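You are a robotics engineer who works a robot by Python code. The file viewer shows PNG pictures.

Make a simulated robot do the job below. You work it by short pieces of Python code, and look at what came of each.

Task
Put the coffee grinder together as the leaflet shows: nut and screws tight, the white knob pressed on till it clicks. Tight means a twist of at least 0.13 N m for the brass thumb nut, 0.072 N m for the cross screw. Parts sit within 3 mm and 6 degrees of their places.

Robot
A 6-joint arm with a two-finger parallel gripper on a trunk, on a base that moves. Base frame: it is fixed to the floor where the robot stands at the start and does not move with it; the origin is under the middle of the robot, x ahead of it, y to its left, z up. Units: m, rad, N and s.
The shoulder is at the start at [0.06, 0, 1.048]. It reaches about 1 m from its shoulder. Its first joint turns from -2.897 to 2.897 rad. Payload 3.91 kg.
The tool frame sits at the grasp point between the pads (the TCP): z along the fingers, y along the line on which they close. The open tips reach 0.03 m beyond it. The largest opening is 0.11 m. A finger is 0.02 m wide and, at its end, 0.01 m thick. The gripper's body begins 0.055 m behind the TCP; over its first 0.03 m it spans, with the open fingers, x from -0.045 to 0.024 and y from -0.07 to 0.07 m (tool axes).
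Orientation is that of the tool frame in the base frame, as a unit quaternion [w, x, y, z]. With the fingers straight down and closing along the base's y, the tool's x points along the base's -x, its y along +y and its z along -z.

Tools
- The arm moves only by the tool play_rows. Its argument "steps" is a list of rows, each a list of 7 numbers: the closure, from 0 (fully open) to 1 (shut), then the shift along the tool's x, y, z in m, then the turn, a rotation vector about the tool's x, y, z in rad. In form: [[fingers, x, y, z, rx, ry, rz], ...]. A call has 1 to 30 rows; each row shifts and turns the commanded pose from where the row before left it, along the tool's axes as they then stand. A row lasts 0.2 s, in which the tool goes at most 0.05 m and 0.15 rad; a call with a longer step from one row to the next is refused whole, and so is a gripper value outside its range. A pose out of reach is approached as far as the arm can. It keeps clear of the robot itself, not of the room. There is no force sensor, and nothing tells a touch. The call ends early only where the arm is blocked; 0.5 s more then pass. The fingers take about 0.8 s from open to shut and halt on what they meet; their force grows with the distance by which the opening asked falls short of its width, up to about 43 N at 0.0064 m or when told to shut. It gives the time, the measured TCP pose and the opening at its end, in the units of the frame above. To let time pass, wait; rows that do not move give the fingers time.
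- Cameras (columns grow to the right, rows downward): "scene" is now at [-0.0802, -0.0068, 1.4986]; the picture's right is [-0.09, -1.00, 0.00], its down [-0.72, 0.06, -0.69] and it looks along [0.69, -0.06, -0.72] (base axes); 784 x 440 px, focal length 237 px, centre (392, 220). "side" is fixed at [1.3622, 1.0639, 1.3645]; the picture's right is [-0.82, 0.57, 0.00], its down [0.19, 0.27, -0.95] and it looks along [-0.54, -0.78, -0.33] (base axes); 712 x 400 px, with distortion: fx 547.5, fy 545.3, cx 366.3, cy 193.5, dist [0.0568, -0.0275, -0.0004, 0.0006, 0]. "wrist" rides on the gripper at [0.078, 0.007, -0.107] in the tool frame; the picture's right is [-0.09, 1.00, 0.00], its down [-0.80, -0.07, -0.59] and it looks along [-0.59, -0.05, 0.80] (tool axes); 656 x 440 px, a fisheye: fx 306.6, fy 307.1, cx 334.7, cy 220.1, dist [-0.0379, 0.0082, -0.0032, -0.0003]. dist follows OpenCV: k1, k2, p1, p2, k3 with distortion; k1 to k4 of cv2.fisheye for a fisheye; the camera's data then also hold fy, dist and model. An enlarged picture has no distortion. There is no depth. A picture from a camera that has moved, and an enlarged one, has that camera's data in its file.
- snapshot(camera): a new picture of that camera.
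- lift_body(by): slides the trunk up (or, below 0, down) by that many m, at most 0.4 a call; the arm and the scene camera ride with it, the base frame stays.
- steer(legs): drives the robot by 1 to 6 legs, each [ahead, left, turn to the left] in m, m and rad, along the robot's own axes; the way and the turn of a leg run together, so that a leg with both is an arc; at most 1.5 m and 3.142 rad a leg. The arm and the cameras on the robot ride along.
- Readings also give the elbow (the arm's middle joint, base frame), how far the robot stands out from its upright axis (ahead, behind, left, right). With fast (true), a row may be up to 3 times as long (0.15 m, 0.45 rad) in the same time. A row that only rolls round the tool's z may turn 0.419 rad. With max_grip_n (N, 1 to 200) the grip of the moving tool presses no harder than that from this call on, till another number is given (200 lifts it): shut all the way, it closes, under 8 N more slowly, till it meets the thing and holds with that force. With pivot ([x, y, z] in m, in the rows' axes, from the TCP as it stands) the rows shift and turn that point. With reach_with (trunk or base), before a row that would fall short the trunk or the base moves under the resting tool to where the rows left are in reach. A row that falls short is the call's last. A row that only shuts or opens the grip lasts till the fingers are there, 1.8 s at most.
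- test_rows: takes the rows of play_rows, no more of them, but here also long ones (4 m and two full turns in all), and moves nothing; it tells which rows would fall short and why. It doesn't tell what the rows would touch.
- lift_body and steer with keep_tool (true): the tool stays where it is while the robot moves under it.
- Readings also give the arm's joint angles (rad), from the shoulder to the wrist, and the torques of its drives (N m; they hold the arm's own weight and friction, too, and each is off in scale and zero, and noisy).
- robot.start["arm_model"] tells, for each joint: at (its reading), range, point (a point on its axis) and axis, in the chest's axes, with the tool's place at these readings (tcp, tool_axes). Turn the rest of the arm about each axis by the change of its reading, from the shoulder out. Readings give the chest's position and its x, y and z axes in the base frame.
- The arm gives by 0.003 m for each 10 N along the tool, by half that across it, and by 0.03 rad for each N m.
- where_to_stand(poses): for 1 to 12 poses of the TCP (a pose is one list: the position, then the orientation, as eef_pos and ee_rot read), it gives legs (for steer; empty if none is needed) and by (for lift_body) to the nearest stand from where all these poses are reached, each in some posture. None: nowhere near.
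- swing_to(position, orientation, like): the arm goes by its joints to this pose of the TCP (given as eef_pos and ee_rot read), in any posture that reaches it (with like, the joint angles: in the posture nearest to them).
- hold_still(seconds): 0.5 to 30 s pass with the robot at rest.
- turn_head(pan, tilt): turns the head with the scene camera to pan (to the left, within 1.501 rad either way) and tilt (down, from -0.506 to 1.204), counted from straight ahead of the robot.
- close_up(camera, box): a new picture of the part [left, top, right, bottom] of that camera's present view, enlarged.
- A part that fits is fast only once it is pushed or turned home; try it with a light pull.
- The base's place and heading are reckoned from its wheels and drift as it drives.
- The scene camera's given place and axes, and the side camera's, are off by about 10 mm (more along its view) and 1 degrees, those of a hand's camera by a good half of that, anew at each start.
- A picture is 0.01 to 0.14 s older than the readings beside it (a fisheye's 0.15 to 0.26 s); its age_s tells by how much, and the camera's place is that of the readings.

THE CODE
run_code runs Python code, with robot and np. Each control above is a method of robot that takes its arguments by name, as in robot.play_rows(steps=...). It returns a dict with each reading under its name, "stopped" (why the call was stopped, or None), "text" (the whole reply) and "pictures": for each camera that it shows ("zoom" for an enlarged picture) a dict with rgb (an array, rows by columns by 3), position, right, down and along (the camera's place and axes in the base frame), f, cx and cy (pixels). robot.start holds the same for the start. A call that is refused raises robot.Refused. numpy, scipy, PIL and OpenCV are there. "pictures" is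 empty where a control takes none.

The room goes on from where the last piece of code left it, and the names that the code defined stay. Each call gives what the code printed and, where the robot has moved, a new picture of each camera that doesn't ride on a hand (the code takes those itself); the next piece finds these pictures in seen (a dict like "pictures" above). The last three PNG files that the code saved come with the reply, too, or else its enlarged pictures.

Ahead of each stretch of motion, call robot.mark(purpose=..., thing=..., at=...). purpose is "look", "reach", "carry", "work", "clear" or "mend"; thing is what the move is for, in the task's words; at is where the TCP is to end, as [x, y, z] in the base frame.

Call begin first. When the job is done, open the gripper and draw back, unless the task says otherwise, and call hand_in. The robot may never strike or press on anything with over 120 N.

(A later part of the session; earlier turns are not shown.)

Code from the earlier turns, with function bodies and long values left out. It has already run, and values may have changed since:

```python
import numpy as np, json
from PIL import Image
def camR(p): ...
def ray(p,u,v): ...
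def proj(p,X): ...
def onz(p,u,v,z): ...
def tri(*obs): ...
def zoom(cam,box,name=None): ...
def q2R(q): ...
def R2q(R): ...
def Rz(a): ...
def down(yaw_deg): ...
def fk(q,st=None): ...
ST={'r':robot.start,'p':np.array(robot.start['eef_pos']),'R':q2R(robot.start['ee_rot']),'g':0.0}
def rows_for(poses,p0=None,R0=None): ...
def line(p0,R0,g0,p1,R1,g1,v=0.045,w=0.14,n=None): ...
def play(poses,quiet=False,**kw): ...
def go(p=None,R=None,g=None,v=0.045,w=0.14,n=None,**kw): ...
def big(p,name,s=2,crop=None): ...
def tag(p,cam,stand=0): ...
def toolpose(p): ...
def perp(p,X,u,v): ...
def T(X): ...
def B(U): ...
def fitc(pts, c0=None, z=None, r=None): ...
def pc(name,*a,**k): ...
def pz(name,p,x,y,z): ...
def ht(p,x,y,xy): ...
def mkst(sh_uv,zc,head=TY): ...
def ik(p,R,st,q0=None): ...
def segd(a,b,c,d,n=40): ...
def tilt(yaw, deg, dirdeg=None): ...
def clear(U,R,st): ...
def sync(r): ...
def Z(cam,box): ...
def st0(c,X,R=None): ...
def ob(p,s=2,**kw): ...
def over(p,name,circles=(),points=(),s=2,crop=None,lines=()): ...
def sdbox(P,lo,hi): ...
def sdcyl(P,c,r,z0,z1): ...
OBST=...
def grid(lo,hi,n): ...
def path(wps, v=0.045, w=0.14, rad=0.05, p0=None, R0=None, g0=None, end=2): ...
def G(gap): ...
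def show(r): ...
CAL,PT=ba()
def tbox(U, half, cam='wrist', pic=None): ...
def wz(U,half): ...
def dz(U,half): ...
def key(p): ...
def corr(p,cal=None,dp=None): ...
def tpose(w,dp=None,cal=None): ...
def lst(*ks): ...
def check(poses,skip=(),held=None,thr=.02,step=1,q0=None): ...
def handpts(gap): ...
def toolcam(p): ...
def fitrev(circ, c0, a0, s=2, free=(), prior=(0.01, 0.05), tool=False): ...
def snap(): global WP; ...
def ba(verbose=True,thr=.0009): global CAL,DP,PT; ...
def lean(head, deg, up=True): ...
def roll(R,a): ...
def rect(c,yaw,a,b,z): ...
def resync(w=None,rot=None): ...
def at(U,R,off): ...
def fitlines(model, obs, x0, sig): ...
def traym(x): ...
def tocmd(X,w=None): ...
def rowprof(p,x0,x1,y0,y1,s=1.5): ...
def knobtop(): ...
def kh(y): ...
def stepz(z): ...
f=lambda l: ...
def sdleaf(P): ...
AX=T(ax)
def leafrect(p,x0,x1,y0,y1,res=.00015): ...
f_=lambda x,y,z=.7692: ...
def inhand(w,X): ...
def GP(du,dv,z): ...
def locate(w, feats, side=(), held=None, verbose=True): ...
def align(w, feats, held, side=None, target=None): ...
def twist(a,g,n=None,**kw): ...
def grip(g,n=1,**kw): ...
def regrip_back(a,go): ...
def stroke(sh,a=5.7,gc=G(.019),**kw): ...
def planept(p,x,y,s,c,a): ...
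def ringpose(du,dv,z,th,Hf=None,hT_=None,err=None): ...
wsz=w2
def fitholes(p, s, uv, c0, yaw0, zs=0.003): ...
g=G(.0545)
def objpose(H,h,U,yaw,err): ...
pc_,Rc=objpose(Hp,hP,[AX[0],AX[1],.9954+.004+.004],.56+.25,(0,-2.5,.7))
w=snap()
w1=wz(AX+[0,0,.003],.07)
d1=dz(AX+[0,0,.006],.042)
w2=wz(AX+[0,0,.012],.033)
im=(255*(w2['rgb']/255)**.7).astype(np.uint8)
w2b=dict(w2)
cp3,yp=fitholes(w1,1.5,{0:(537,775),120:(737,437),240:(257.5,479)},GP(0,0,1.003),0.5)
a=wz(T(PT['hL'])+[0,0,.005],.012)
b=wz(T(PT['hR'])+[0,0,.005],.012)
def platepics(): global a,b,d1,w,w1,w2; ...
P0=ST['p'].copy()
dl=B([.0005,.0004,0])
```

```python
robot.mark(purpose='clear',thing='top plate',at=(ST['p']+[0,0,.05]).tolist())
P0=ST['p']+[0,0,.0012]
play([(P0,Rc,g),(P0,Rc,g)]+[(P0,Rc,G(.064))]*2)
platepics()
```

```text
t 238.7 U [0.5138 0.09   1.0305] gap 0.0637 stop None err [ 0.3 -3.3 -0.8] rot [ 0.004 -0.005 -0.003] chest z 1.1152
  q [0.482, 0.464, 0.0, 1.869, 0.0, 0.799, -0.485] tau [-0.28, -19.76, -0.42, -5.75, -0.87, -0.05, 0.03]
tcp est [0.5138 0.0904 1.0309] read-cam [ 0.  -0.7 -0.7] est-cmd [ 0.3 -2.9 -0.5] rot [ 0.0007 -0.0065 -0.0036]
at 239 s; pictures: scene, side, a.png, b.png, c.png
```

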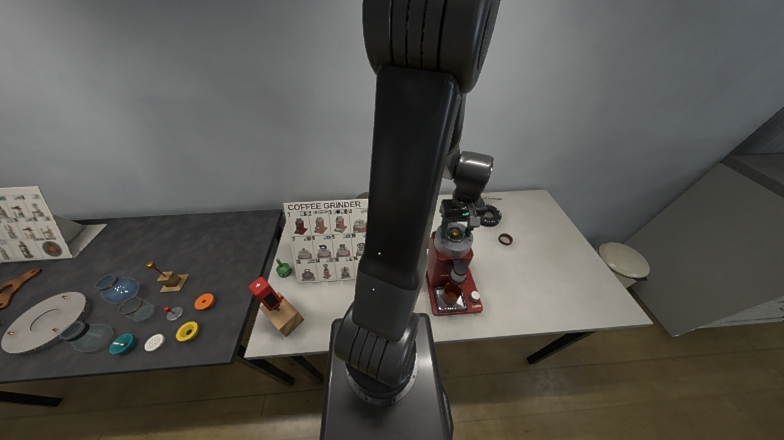

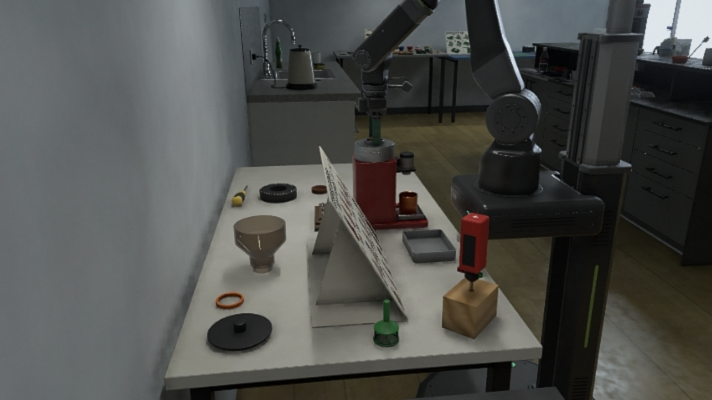

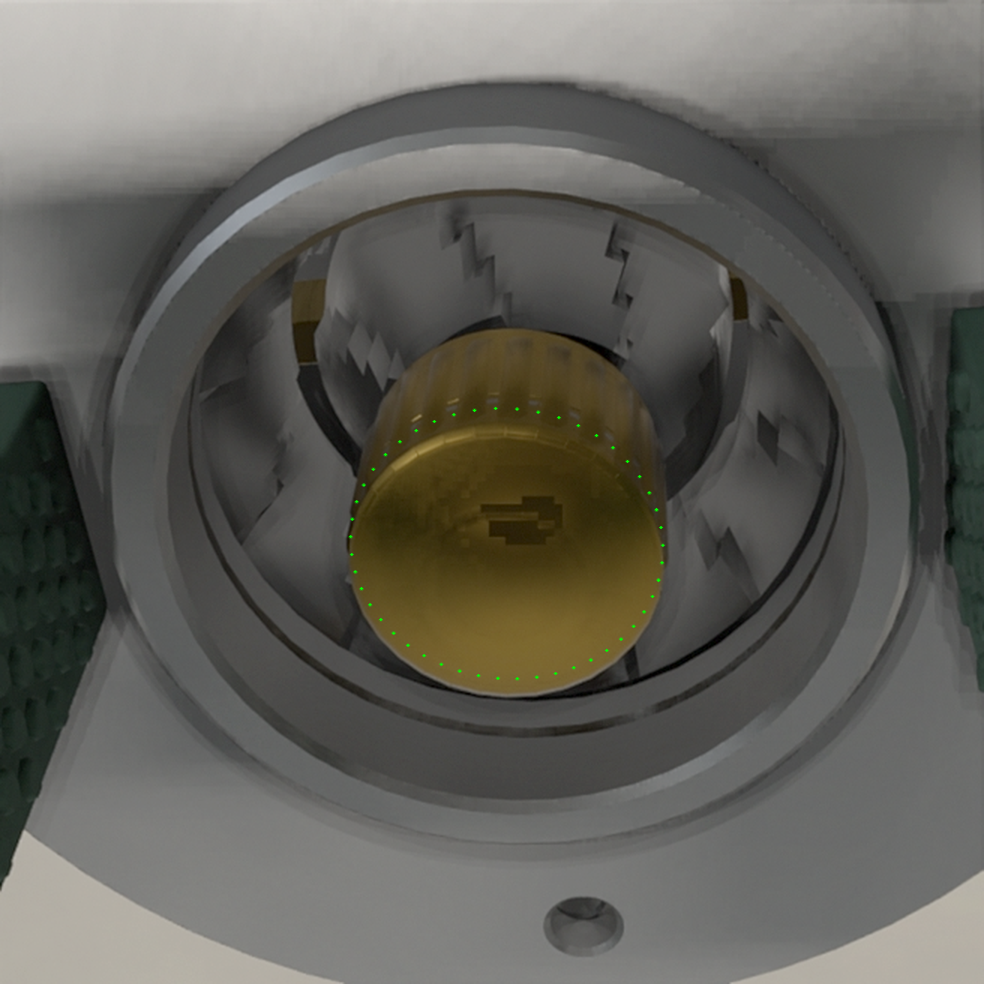

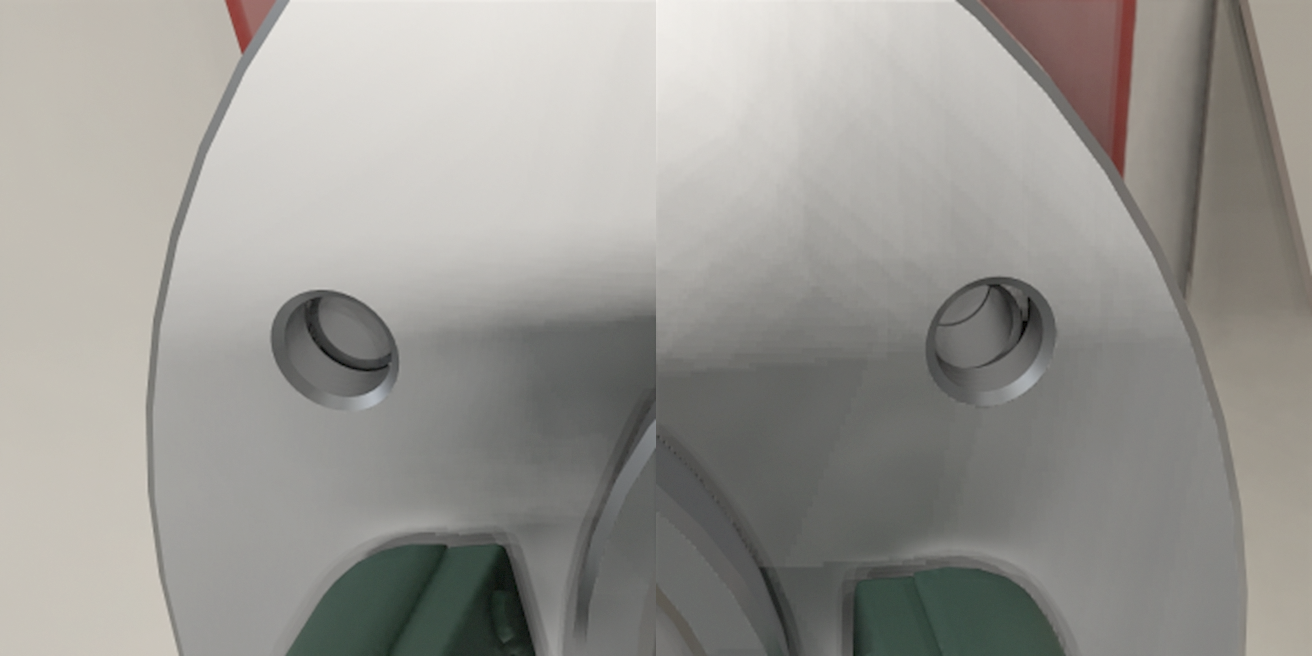

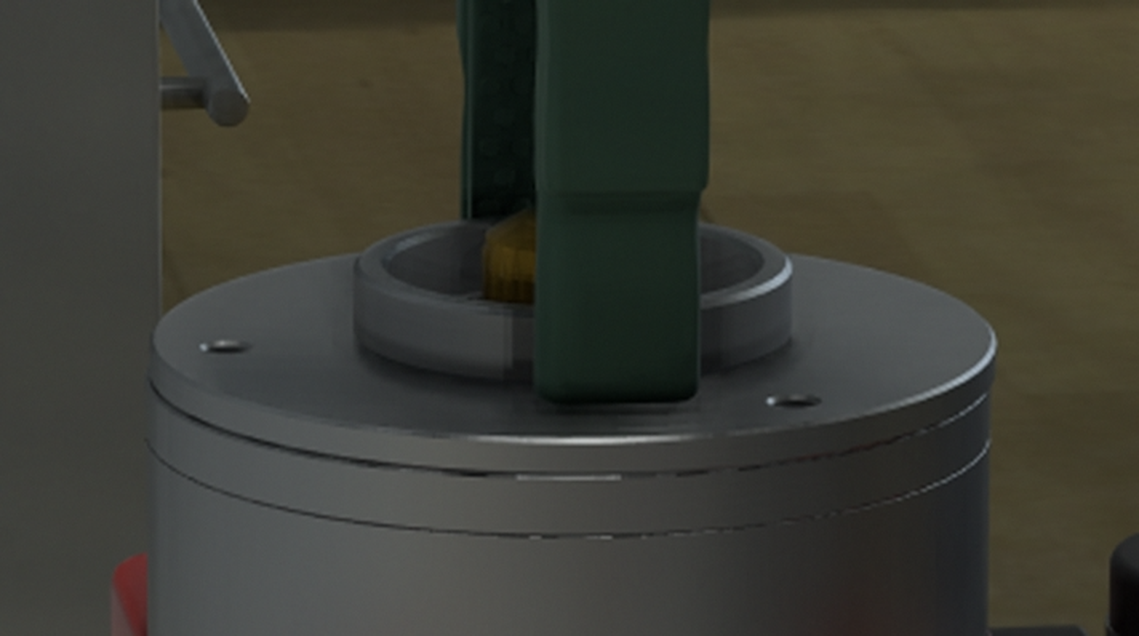

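```python
robot.mark(purpose='carry',thing='top plate',at=ST['p'].tolist())
P0=ST['p'].copy(); g=G(.056)
play([(P0,Rc,g),(P0+B([.0004,0,0.0001]),Rc,g),(P0+B([.0008,0,0.0001]),Rc,g)])
platepics()
```

```text
t 239.8 U [0.5144 0.0906 1.0309] gap 0.0571 stop None err [ 0.1 -2.6 -0.5] rot [ 0.004 -0.005 -0.003] chest z 1.1152
  q [0.478, 0.466, 0.0, 1.866, 0.0, 0.801, -0.482] tau [-0.56, -20.22, -0.38, -6.37, -1.0, -0.07, 0.07]
tcp est [0.5138 0.0902 1.0305] read-cam [1.1 0.9 0.8] est-cmd [-0.4 -3.1 -0.9] rot [ 0.0032 -0.0051 -0.0031]
at 240 s; pictures: scene, side, a.png, b.png, c.png
```

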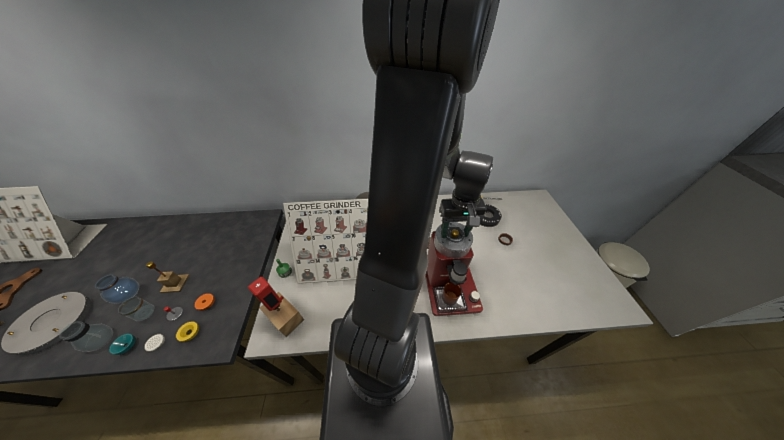

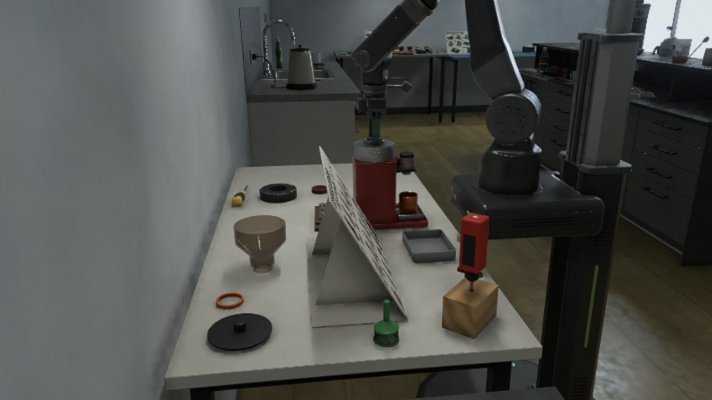

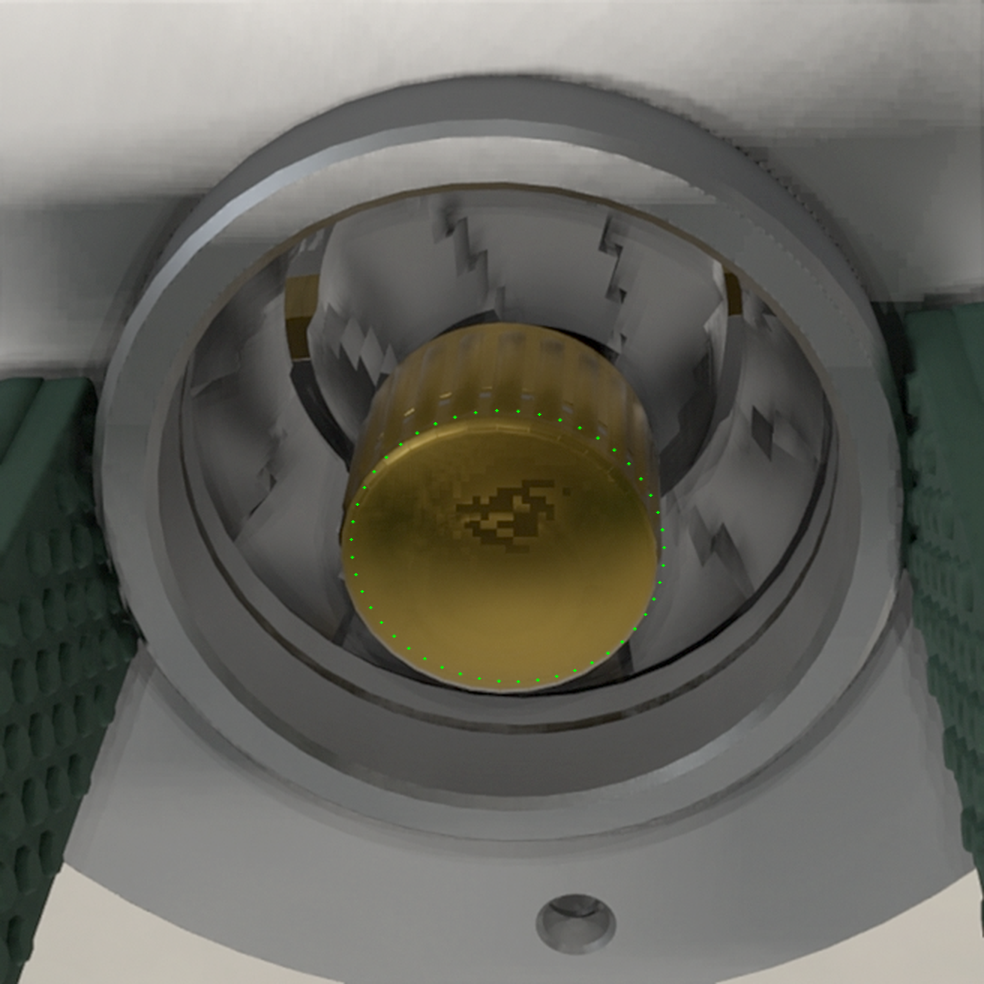

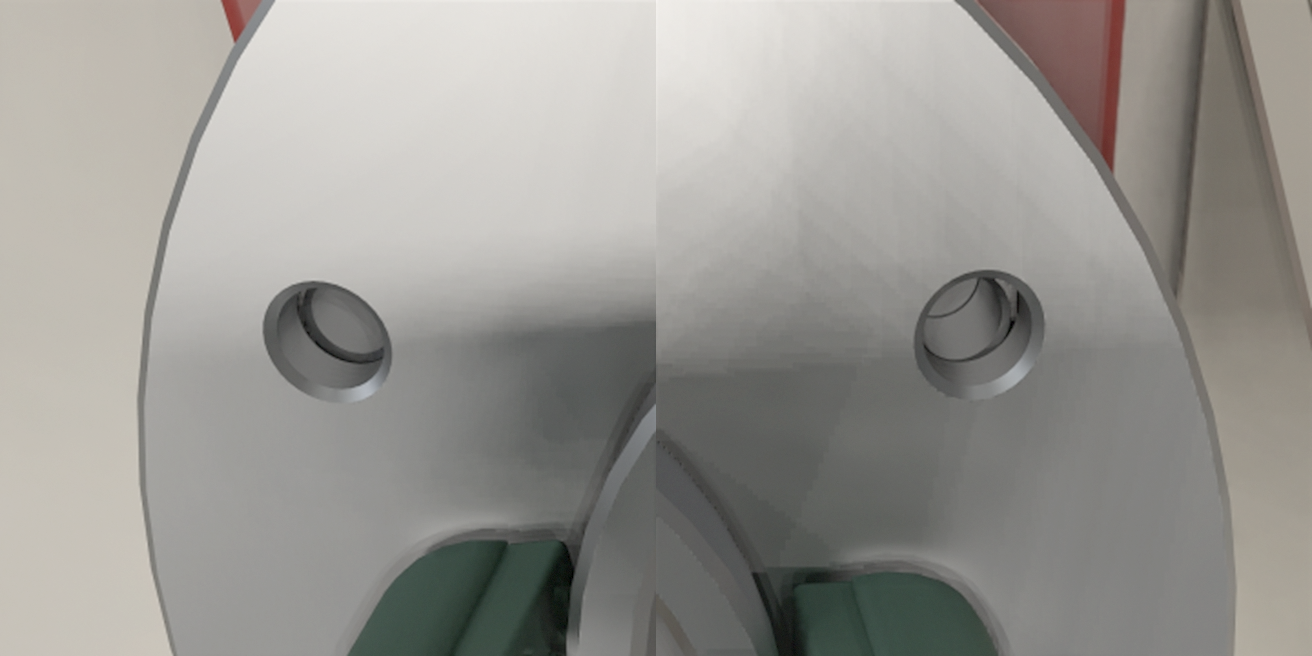

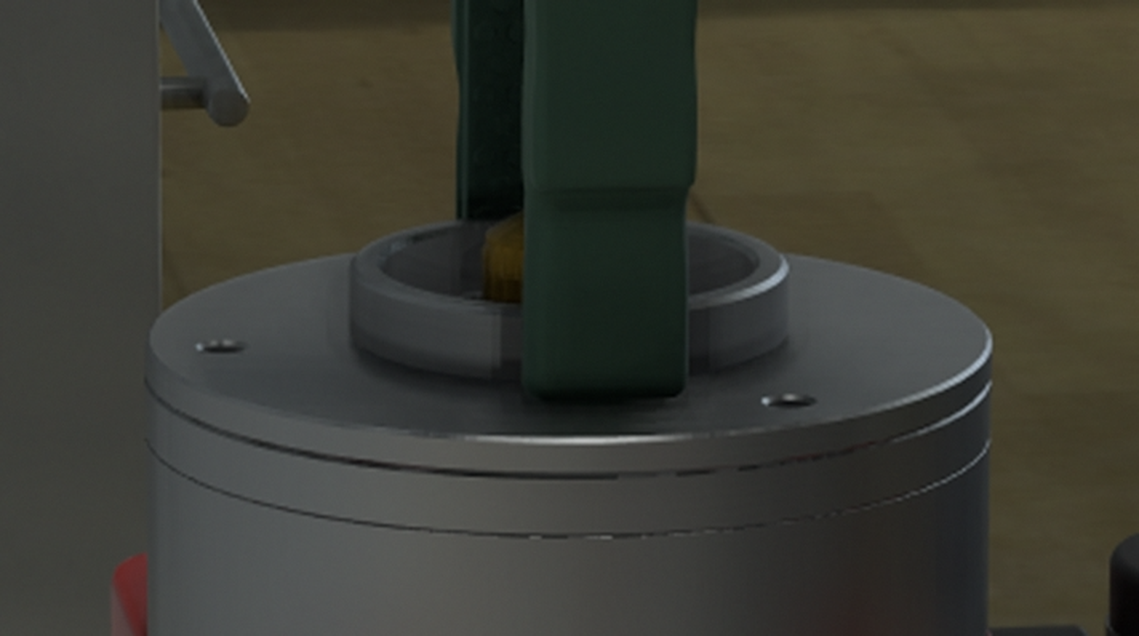

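```python
robot.mark(purpose='clear',thing='top plate',at=(ST['p']+[0,0,.05]).tolist())
grip(G(.065),1)
d1=dz(AX+[0,0,.006],.042); big(d1,'c.png',1.6)
OBST['collar']=lambda P:sdcyl(P,[AX[0],AX[1]],.029,.99,1.009)
OBST['plate']=lambda P:sdcyl(P,[AX[0],AX[1]],.056,.99,.9996)
for nm in ('sc1','sc2','sc3'):
    for yaw in (-180,-150,-120,120,150):
        print(nm,yaw,end=' '); check([(PT[nm]+[0,0,.024],tilt(yaw,0),G(.016))],thr=.035,skip=('table','rack'),q0=[.5,1.1,0,1.4,0,.6,-np.radians(yaw)-.5])
```

```text
t 240.4 U [0.5139 0.0914 1.0309] gap 0.0651 stop None err [-0.3 -1.8 -0.5] rot [ 0.002 -0.004 -0.003] chest z 1.1152
  q [0.478, 0.464, 0.0, 1.866, 0.0, 0.803, -0.482] tau [-0.24, -20.17, -0.24, -6.33, -0.8, 0.0, 0.02]
sc1 -180 n 1 close: {} 
 qmin [ 0.53  1.16  0.    1.32 -0.    0.66  2.62] qmax [ 0.53  1.16  0.    1.32 -0.    0.66  2.62] maxstep 0
sc1 -150 n 1 close: {} 
 qmin [ 0.53  1.16  0.    1.32 -0.    0.66  2.09] qmax [ 0.53  1.16  0.    1.32 -0.    0.66  2.09] maxstep 0
sc1 -120 n 1 close: {} 
 qmin [ 0.53  1.16  0.    1.32 -0.    0.66  1.57] qmax [ 0.53  1.16  0.    1.32 -0.    0.66  1.57] maxstep 0
sc1 120 n 1 close: {} 
 qmin [ 0.53  1.16  0.    1.32 -0.    0.66 -2.62] qmax [ 0.53  1.16  0.    1.32 -0.    0.66 -2.62] maxstep 0
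sc1 150 n 1 close: {} 
 qmin [ 0.53  1.16  0.    1.32 -0.    0.66 -3.14] qmax [ 0.53  1.16  0.    1.32 -0.    0.66 -3.14] maxstep 0
sc2 -180 n 1 close: {} 
 qmin [ 0.46  1.14  0.    1.39 -0.    0.61  2.68] qmax [ 0.46  1.14  0.    1.39 -0.    0.61  2.68] maxstep 0
sc2 -150 n 1 close: {('body', 'column'): (0.035, 0)} 
 qmin [ 0.46  1.14  0.    1.39 -0.    0.61  2.16] qmax [ 0.46  1.14  0.    1.39 -0.    0.61  2.16] maxstep 0
sc2 -120 n 1 close: {('body', 'column'): (0.019, 0)} 
 qmin [ 0.46  1.14  0.    1.39 -0.    0.61  1.63] qmax [ 0.46  1.14  0.    1.39 -0.    0.61  1.63] maxstep 0
sc2 120 n 1 close: {} 
 qmin [ 0.46  1.14  0.    1.39 -0.    0.61 -2.56] qmax [ 0.46  1.14  0.    1.39 -0.    0.61 -2.56] maxstep 0
sc2 150 n 1 close: {} 
 qmin [ 0.46  1.14  0.    1.39 -0.    0.61 -3.08] qmax [ 0.46  1.14  0.    1.39 -0.    0.61 -3.08] maxstep 0
sc3 -180 n 1 close: {} 
 qmin [ 0.39  1.12  0.    1.46 -0.    0.57  2.75] qmax [ 0.39  1.12  0.    1.46 -0.    0.57  2.75] maxstep 0
sc3 -150 n 1 close: {} 
 qmin [ 0.39  1.12  0.    1.46 -0.    0.57  2.23] qmax [ 0.39  1.12  0.    1.46 -0.    0.57  2.23] maxstep 0
sc3 -120 n 1 close: {('body', 'column'): (0.019, 0)} 
 qmin [ 0.39  1.12  0.    1.46 -0.    0.56  1.7 ] qmax [ 0.39  1.12  0.    1.46 -0.    0.56  1.7 ] maxstep 0
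sc3 120 n 1 close: {('body', 'column'): (0.019, 0)} 
 qmin [ 0.39  1.12  0.    1.46 -0.    0.57 -2.49] qmax [ 0.39  1.12  0.    1.46 -0.    0.57 -2.49] maxstep 0
sc3 150 n 1 close: {} 
 qmin [ 0.39  1.12  0.    1.46 -0.    0.57 -3.01] qmax [ 0.39  1.12  0.    1.46 -0.    0.57 -3.01] maxstep 0
at 240 s; pictures: scene, side, c.png
```

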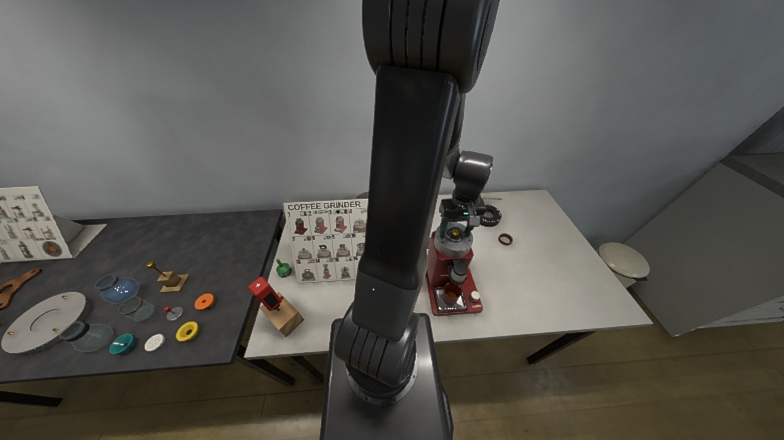

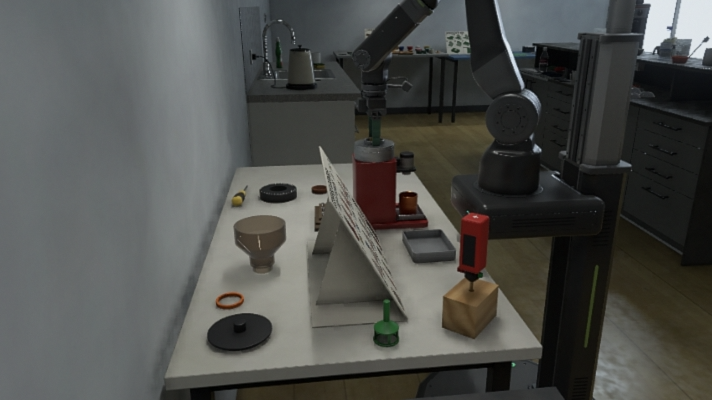

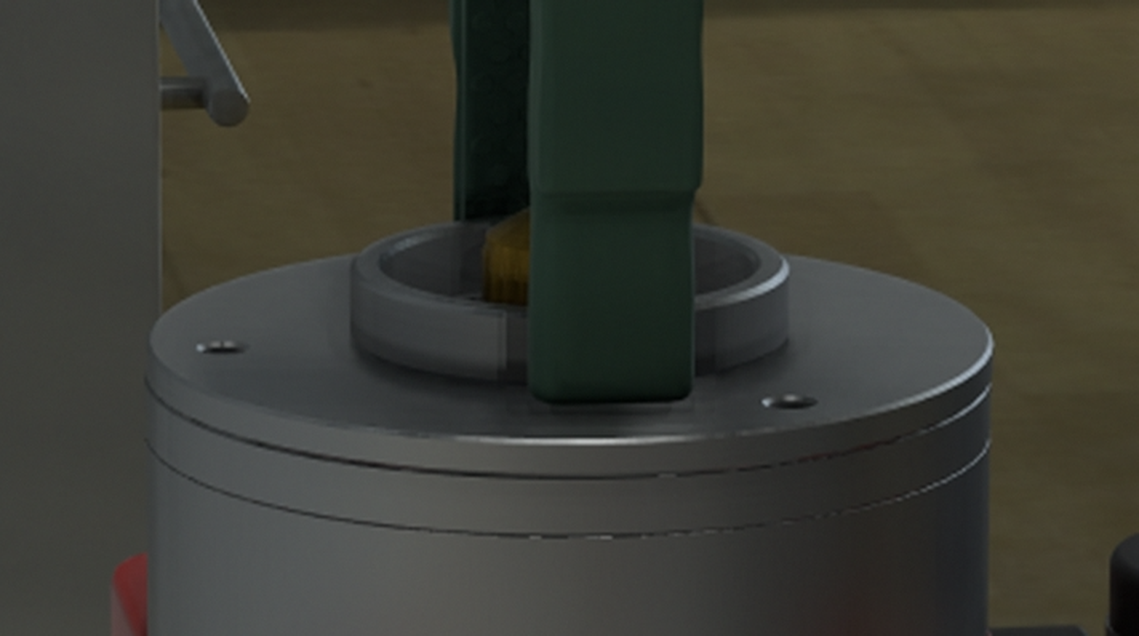

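```python
platepics()
cp3,yp=fitholes(w1,1.5,{0:(537,775),120:(737,437),240:(257.5,479)},GP(0,0,1.003),0.5) if False else (None,None)
big(w1,'c.png',1.5)
```

```text
tcp est [0.5142 0.091  1.0308] read-cam [-0.5  0.9  0.2] est-cmd [-0.1 -2.3 -0.6] rot [ 0.0011 -0.0047 -0.0029]
at 240 s; pictures: a.png, b.png, c.png
```

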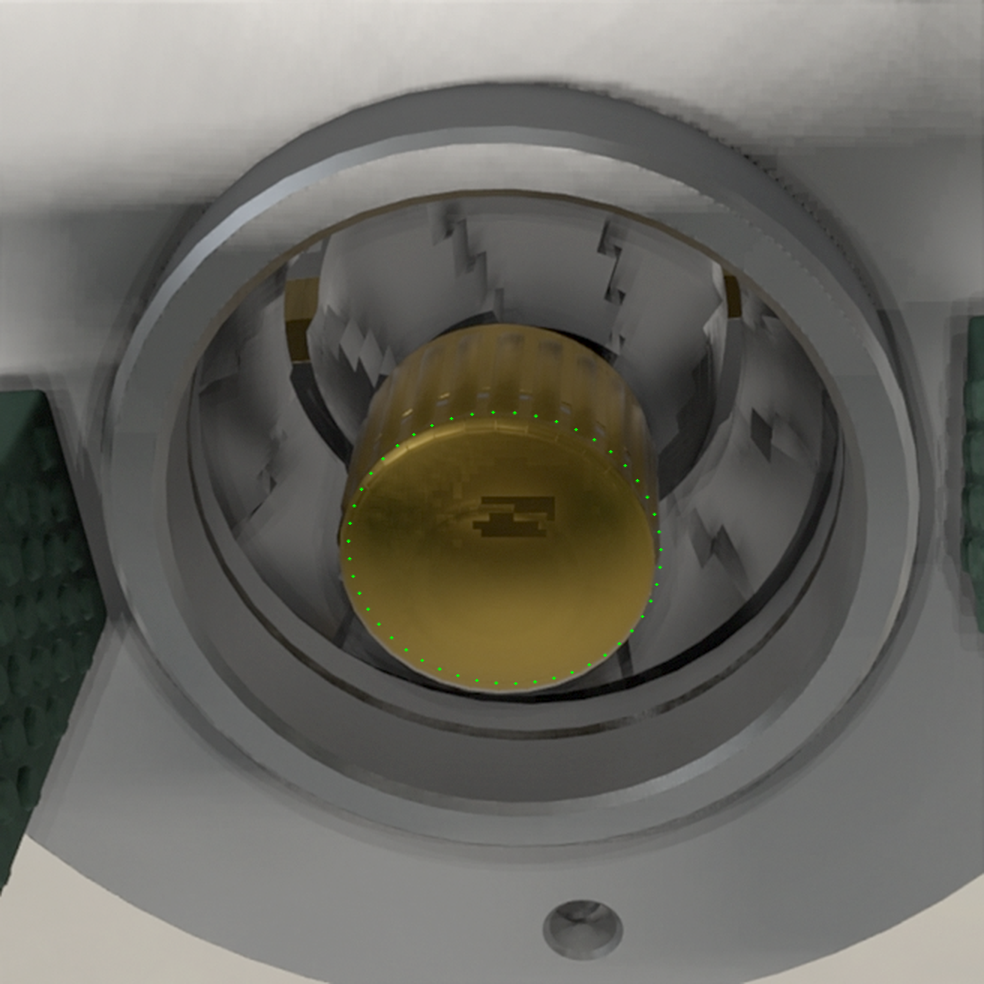

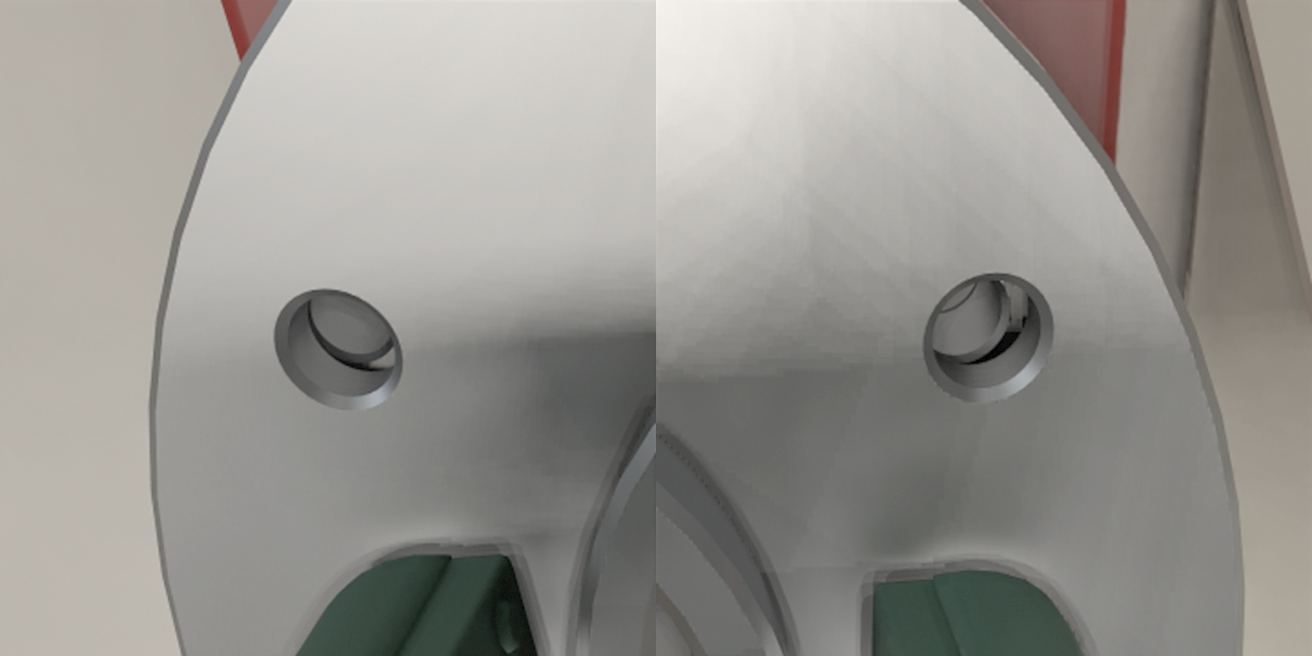

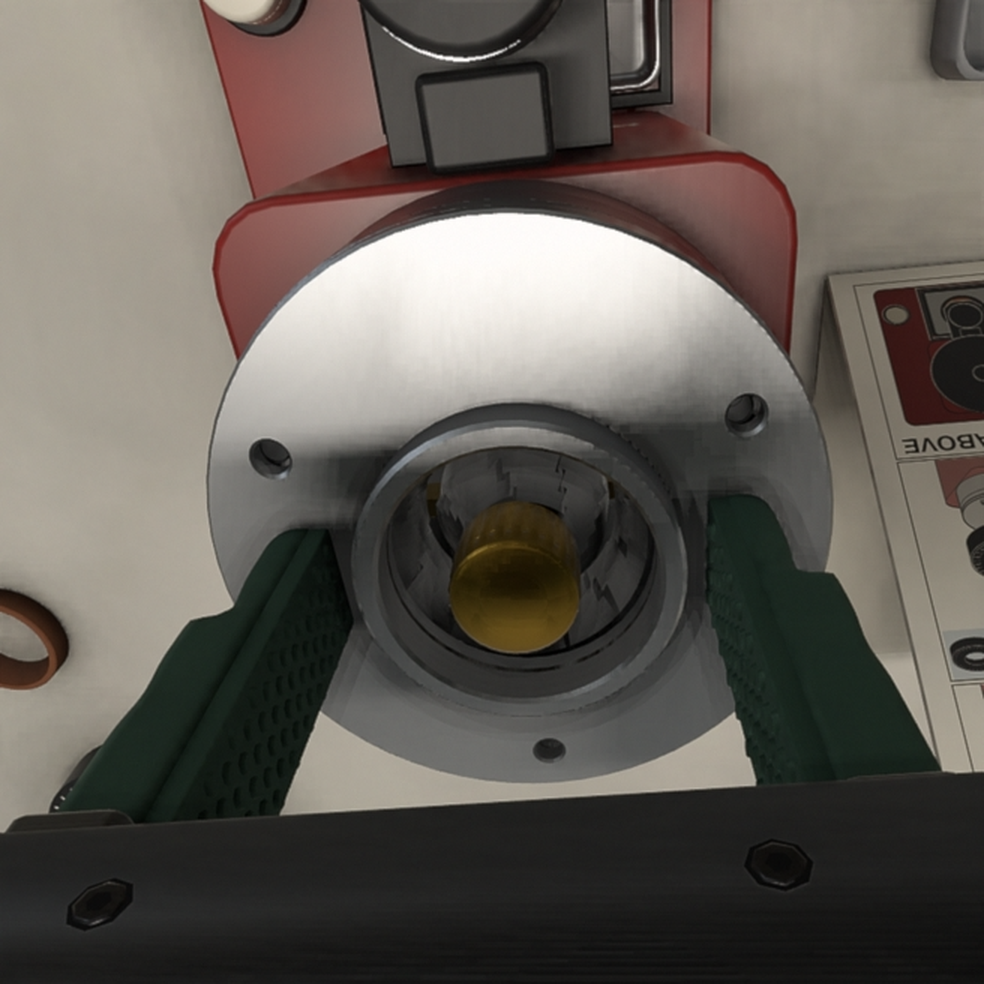

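```python
robot.mark(purpose='mend',thing='top plate',at=(ST['p']+B([0,-.001,0])).tolist())
P0=ST['p']+B([0,-.001,0]); g=G(.0562)
play([(P0,Rc,G(.061)),(P0,Rc,g),(P0,Rc,g)])
platepics()
```

```text
t 242.5 U [0.5148 0.089  1.0305] gap 0.0572 stop None err [ 0.5 -3.3 -0.9] rot [ 0.001 -0.002 -0.003] chest z 1.1152
  q [0.48, 0.468, 0.0, 1.864, -0.002, 0.805, -0.482] tau [0.07, -19.97, -0.31, -6.15, -0.68, 0.05, -0.01]
tcp est [0.515  0.0893 1.0308] read-cam [-0.4 -0.8 -0.7] est-cmd [ 0.7 -2.9 -0.6] rot [ 0.0019 -0.0023 -0.0054]
at 243 s; pictures: scene, side, a.png, b.png, c.png
```

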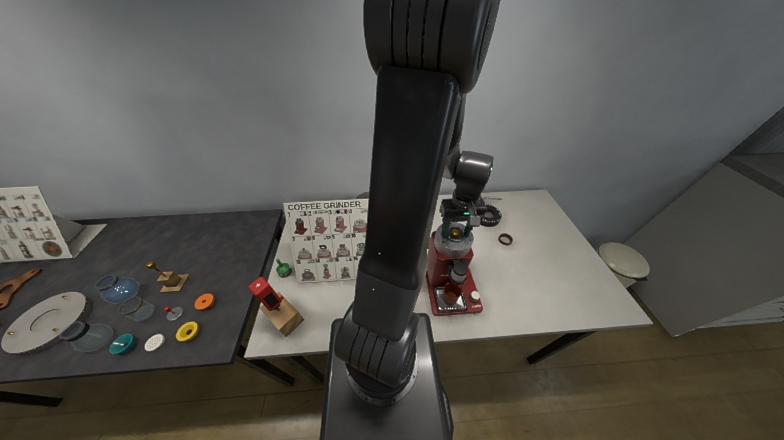

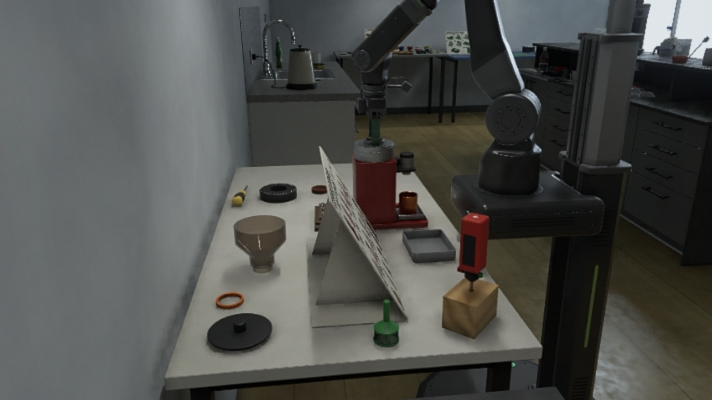

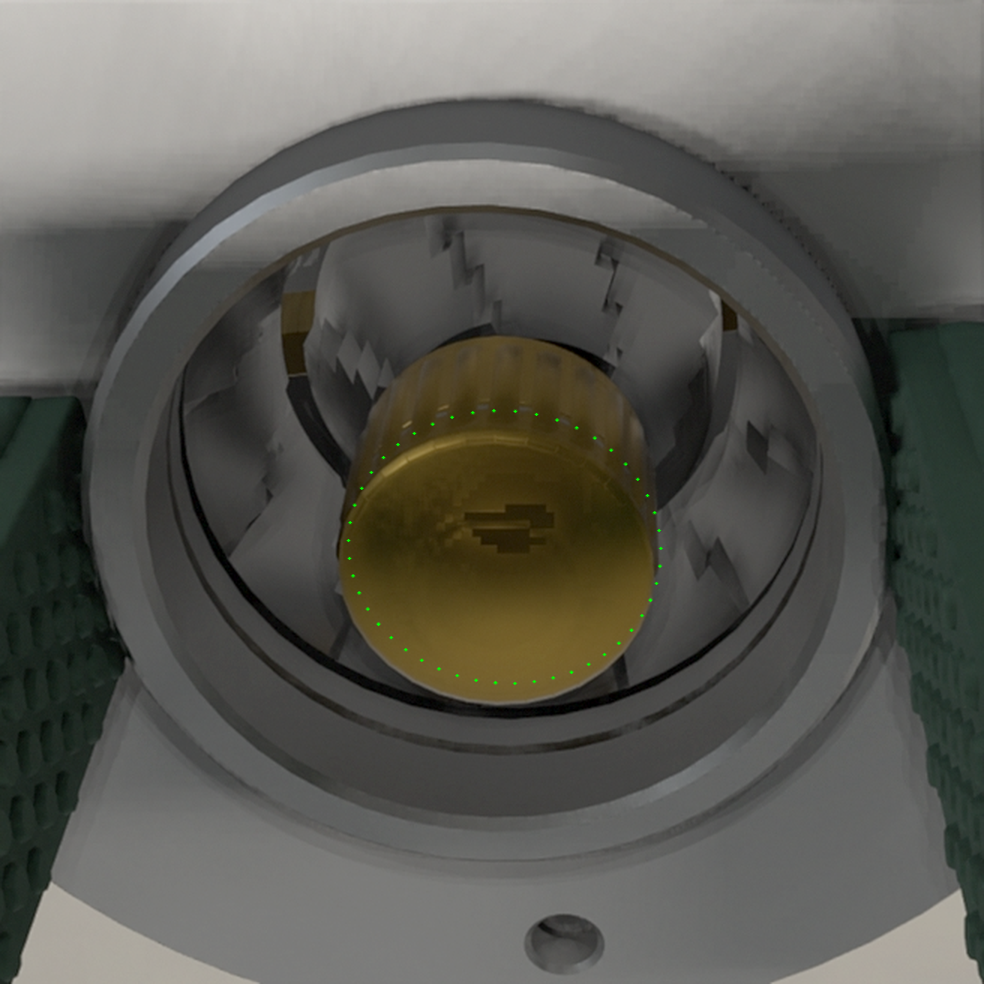

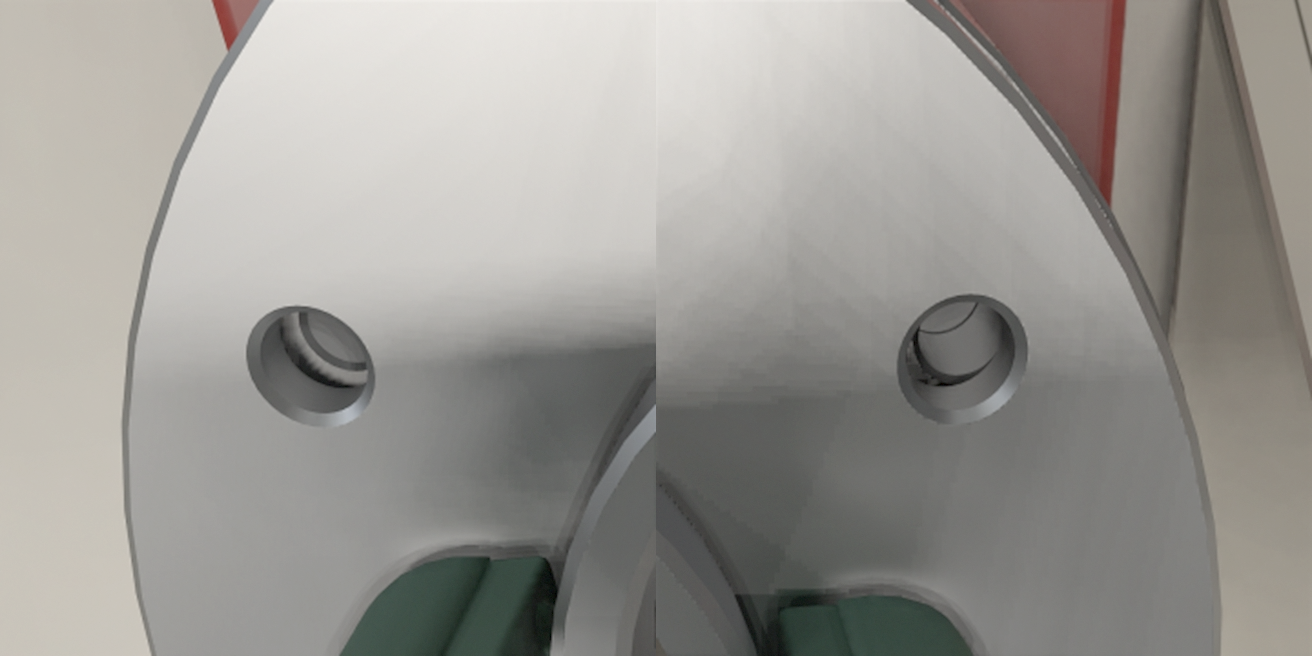

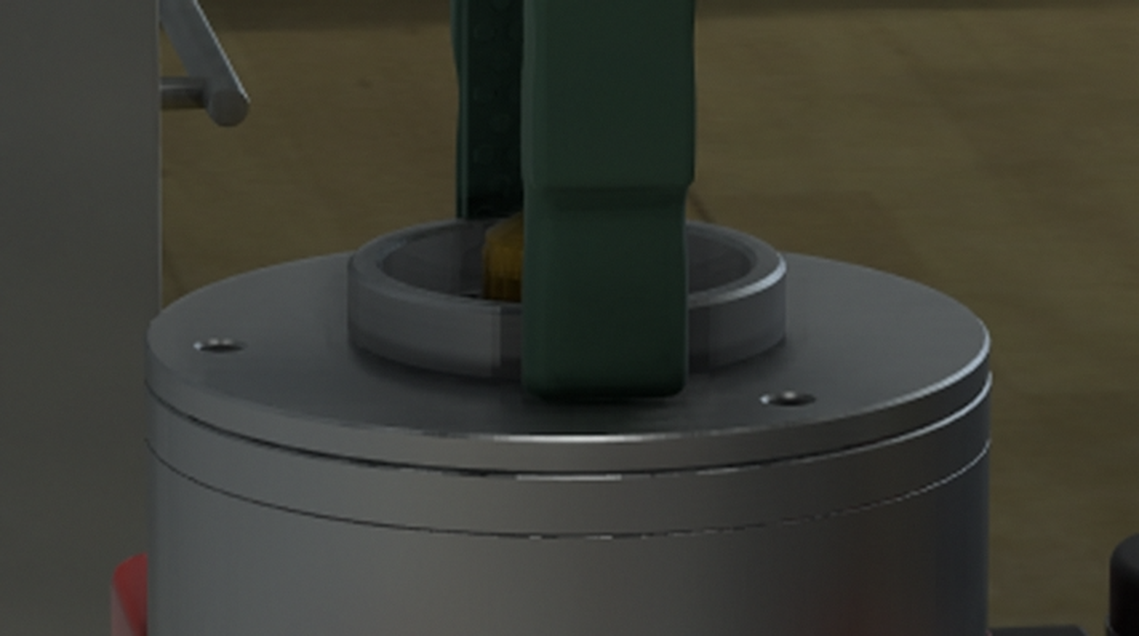

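```python
robot.mark(purpose='clear',thing='top plate',at=(ST['p']+[0,0,.04]).tolist())
U0=T(ST['p']); R0=ST['R'].copy(); Rs1=tilt(-110,0); ts=T(PT['sc1'])+[0,0,.024]
pp=path([([U0[0],U0[1],1.075],R0,G(.065)),([.64,.0,1.06],tilt(-65,0),G(.02)),([ts[0],ts[1]+.002,.93],Rs1,G(.018)),(ts+[0,.0025,.014],Rs1,G(.018))],rad=.035,end=3,w=.148)
q=check(pp,thr=.035,skip=('rack',))
for p in pp: print(T(p[0]).round(3),round(p[2],2))
```

```text
n 19 close: {('finger', 'head'): (0.03, 0), ('finger', 'shaft'): (0.033, 0), ('finger', 'nut'): (0.022, 0), ('finger', 'collar'): (0.018, 0), ('finger', 'plate'): (0.027, 0), ('body', 'column'): (0.033, 16)} 
 qmin [ 0.47  0.41  0.    1.33 -0.01  0.68 -0.47] qmax [ 0.52  1.13  0.    1.84 -0.    1.07  1.4 ] maxstep 0.14
[0.515 0.092 1.057] 0.41
[0.526 0.084 1.074] 0.82
[0.541 0.072 1.072] 0.82
[0.557 0.061 1.07 ] 0.82
[0.572 0.05  1.068] 0.82
[0.587 0.039 1.066] 0.82
[0.602 0.028 1.064] 0.82
[0.618 0.016 1.063] 0.82
[0.632 0.006 1.06 ] 0.82
[ 0.641 -0.001  1.047] 0.84
[ 0.645 -0.004  1.025] 0.84
[ 0.648 -0.006  1.002] 0.84
[ 0.652 -0.008  0.979] 0.84
[ 0.655 -0.011  0.956] 0.84
[ 0.658 -0.013  0.93 ] 0.84
[ 0.659 -0.013  0.889] 0.84
[ 0.659 -0.013  0.858] 0.84
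[ 0.659 -0.013  0.837] 0.84
[ 0.659 -0.013  0.826] 0.84
at 243 s; pictures: none, as the robot has not moved
```

```python
grip(G(.065),1)
robot.mark(purpose='reach',thing='cross screw',at=B(ts).tolist())
play(pp)
w=snap(); w1=wz(T(PT['sc1'])-[0,0,.003],.022); over(w1,'a.png',circles=[(PT['sc1'],.0035),(PT['sc1']-[0,0,.005],.004),(PT['sc1']-[0,0,.0103],.0023)],s=1.5)
d1=dz(AX+[0,0,.006],.042); big(d1,'c.png',1.6)
```

```text
t 243.5 U [0.5145 0.0893 1.0309] gap 0.0653 stop None err [ 0.3 -3.  -0.5] rot [ 0.001  0.    -0.003] chest z 1.1152
  q [0.48, 0.466, 0.0, 1.864, -0.002, 0.806, -0.482] tau [-0.18, -19.48, -0.35, -6.33, -0.8, -0.03, 0.02]
t 248.4 U [ 0.6574 -0.0162  0.8284] gap 0.0175 stop None err [-1.5 -3.3  2.2] rot [-0.003 -0.003 -0.003] chest z 1.115
  q [0.529, 1.126, 0.0, 1.332, 0.0, 0.679, 1.393] tau [-0.43, -35.97, -0.34, -4.66, -0.7, 0.01, 0.06]
tcp est [ 0.6571 -0.0156  0.828 ] read-cam [ 0.8 -1.1  0.8] est-cmd [-1.9 -2.7  1.8] rot [-0.0008 -0.0018 -0.0036]
at 248 s; pictures: scene, side, a.png, c.png
```

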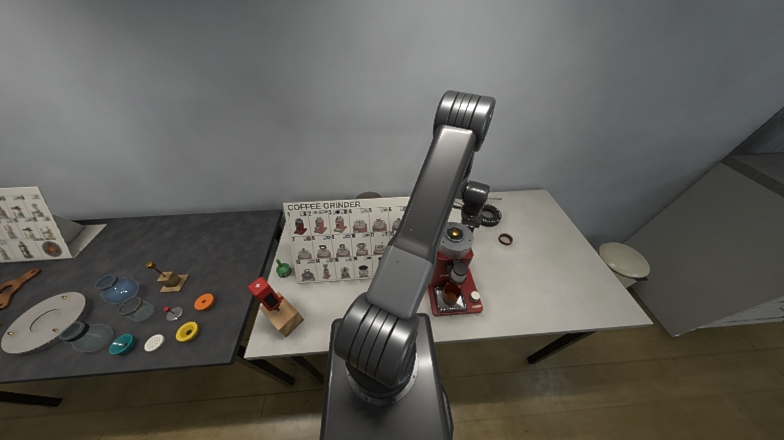

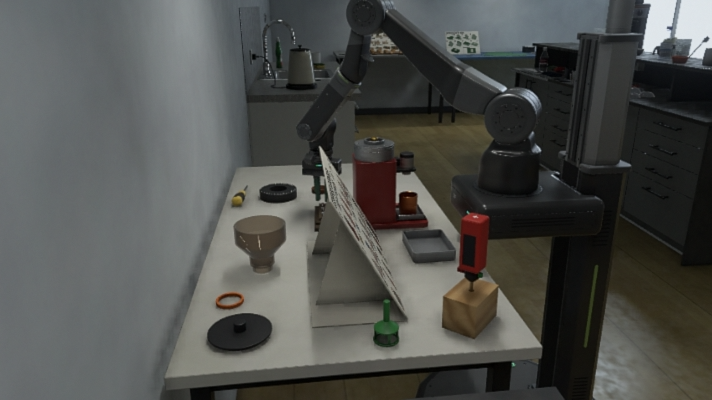

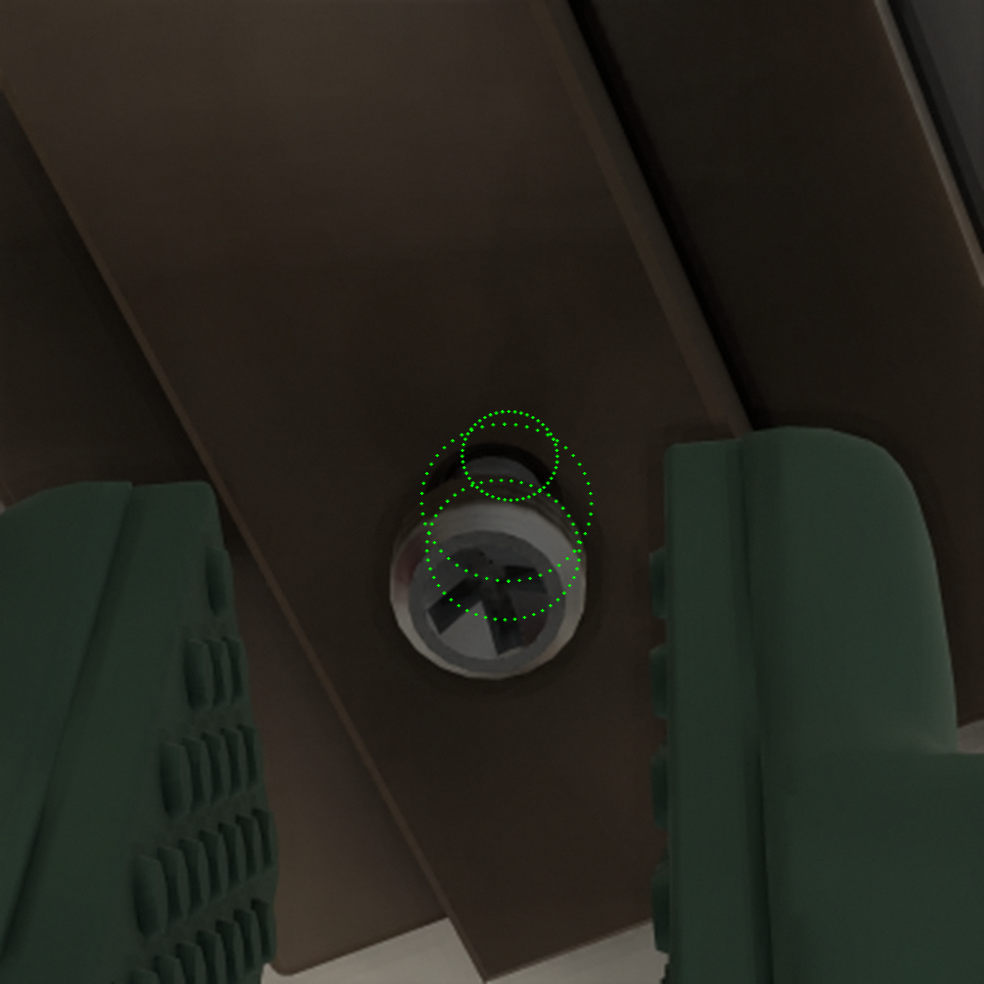

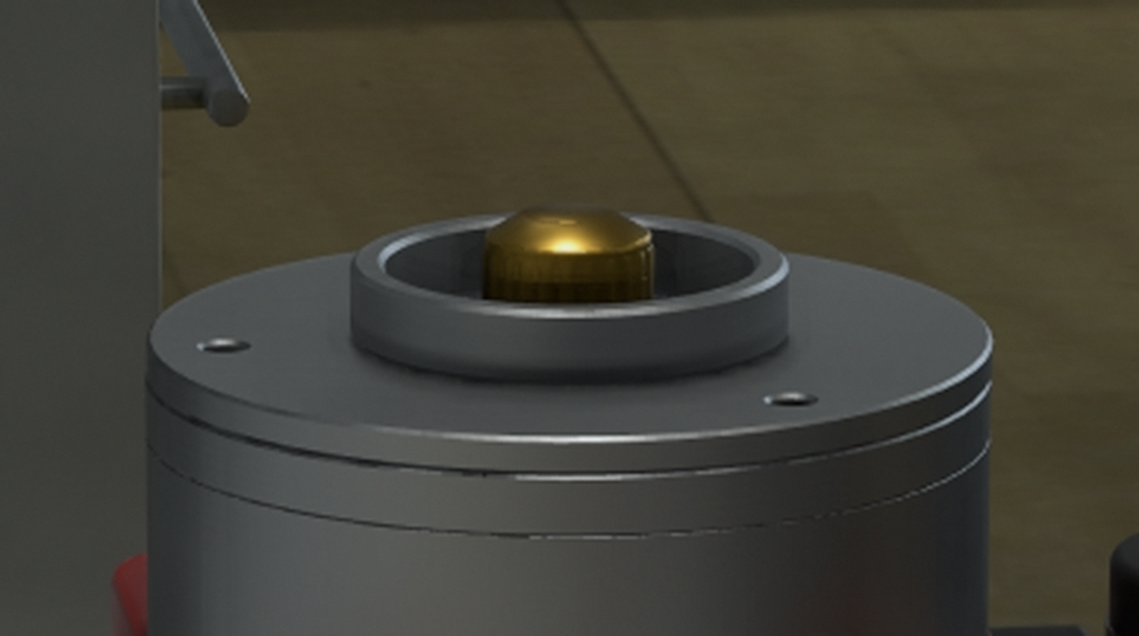

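```python
d2=dz(T(PT['sc1'])+[0,0,.002],.02); over(d2,'b.png',circles=[(PT['sc1'],.0036),(PT['sc1']-[0,0,.0045],.0045)],s=1.6)
X=tri([(corr(w1),488/1.5,598/1.5),(corr(wsz),349/1.5,336/1.5)]) if False else None
over(wsz,'a.png',circles=[(PT['sc1'],.0036),(PT['sc1']-[0,0,.0045],.0045),(PT['sc1']-[0,0,.001],.0045),(PT['sc1']-[0,0,.0103],.0022)],s=5,crop=(850,880,1400,1480))
```

```text
at 248 s; pictures: b.png, a.png
```

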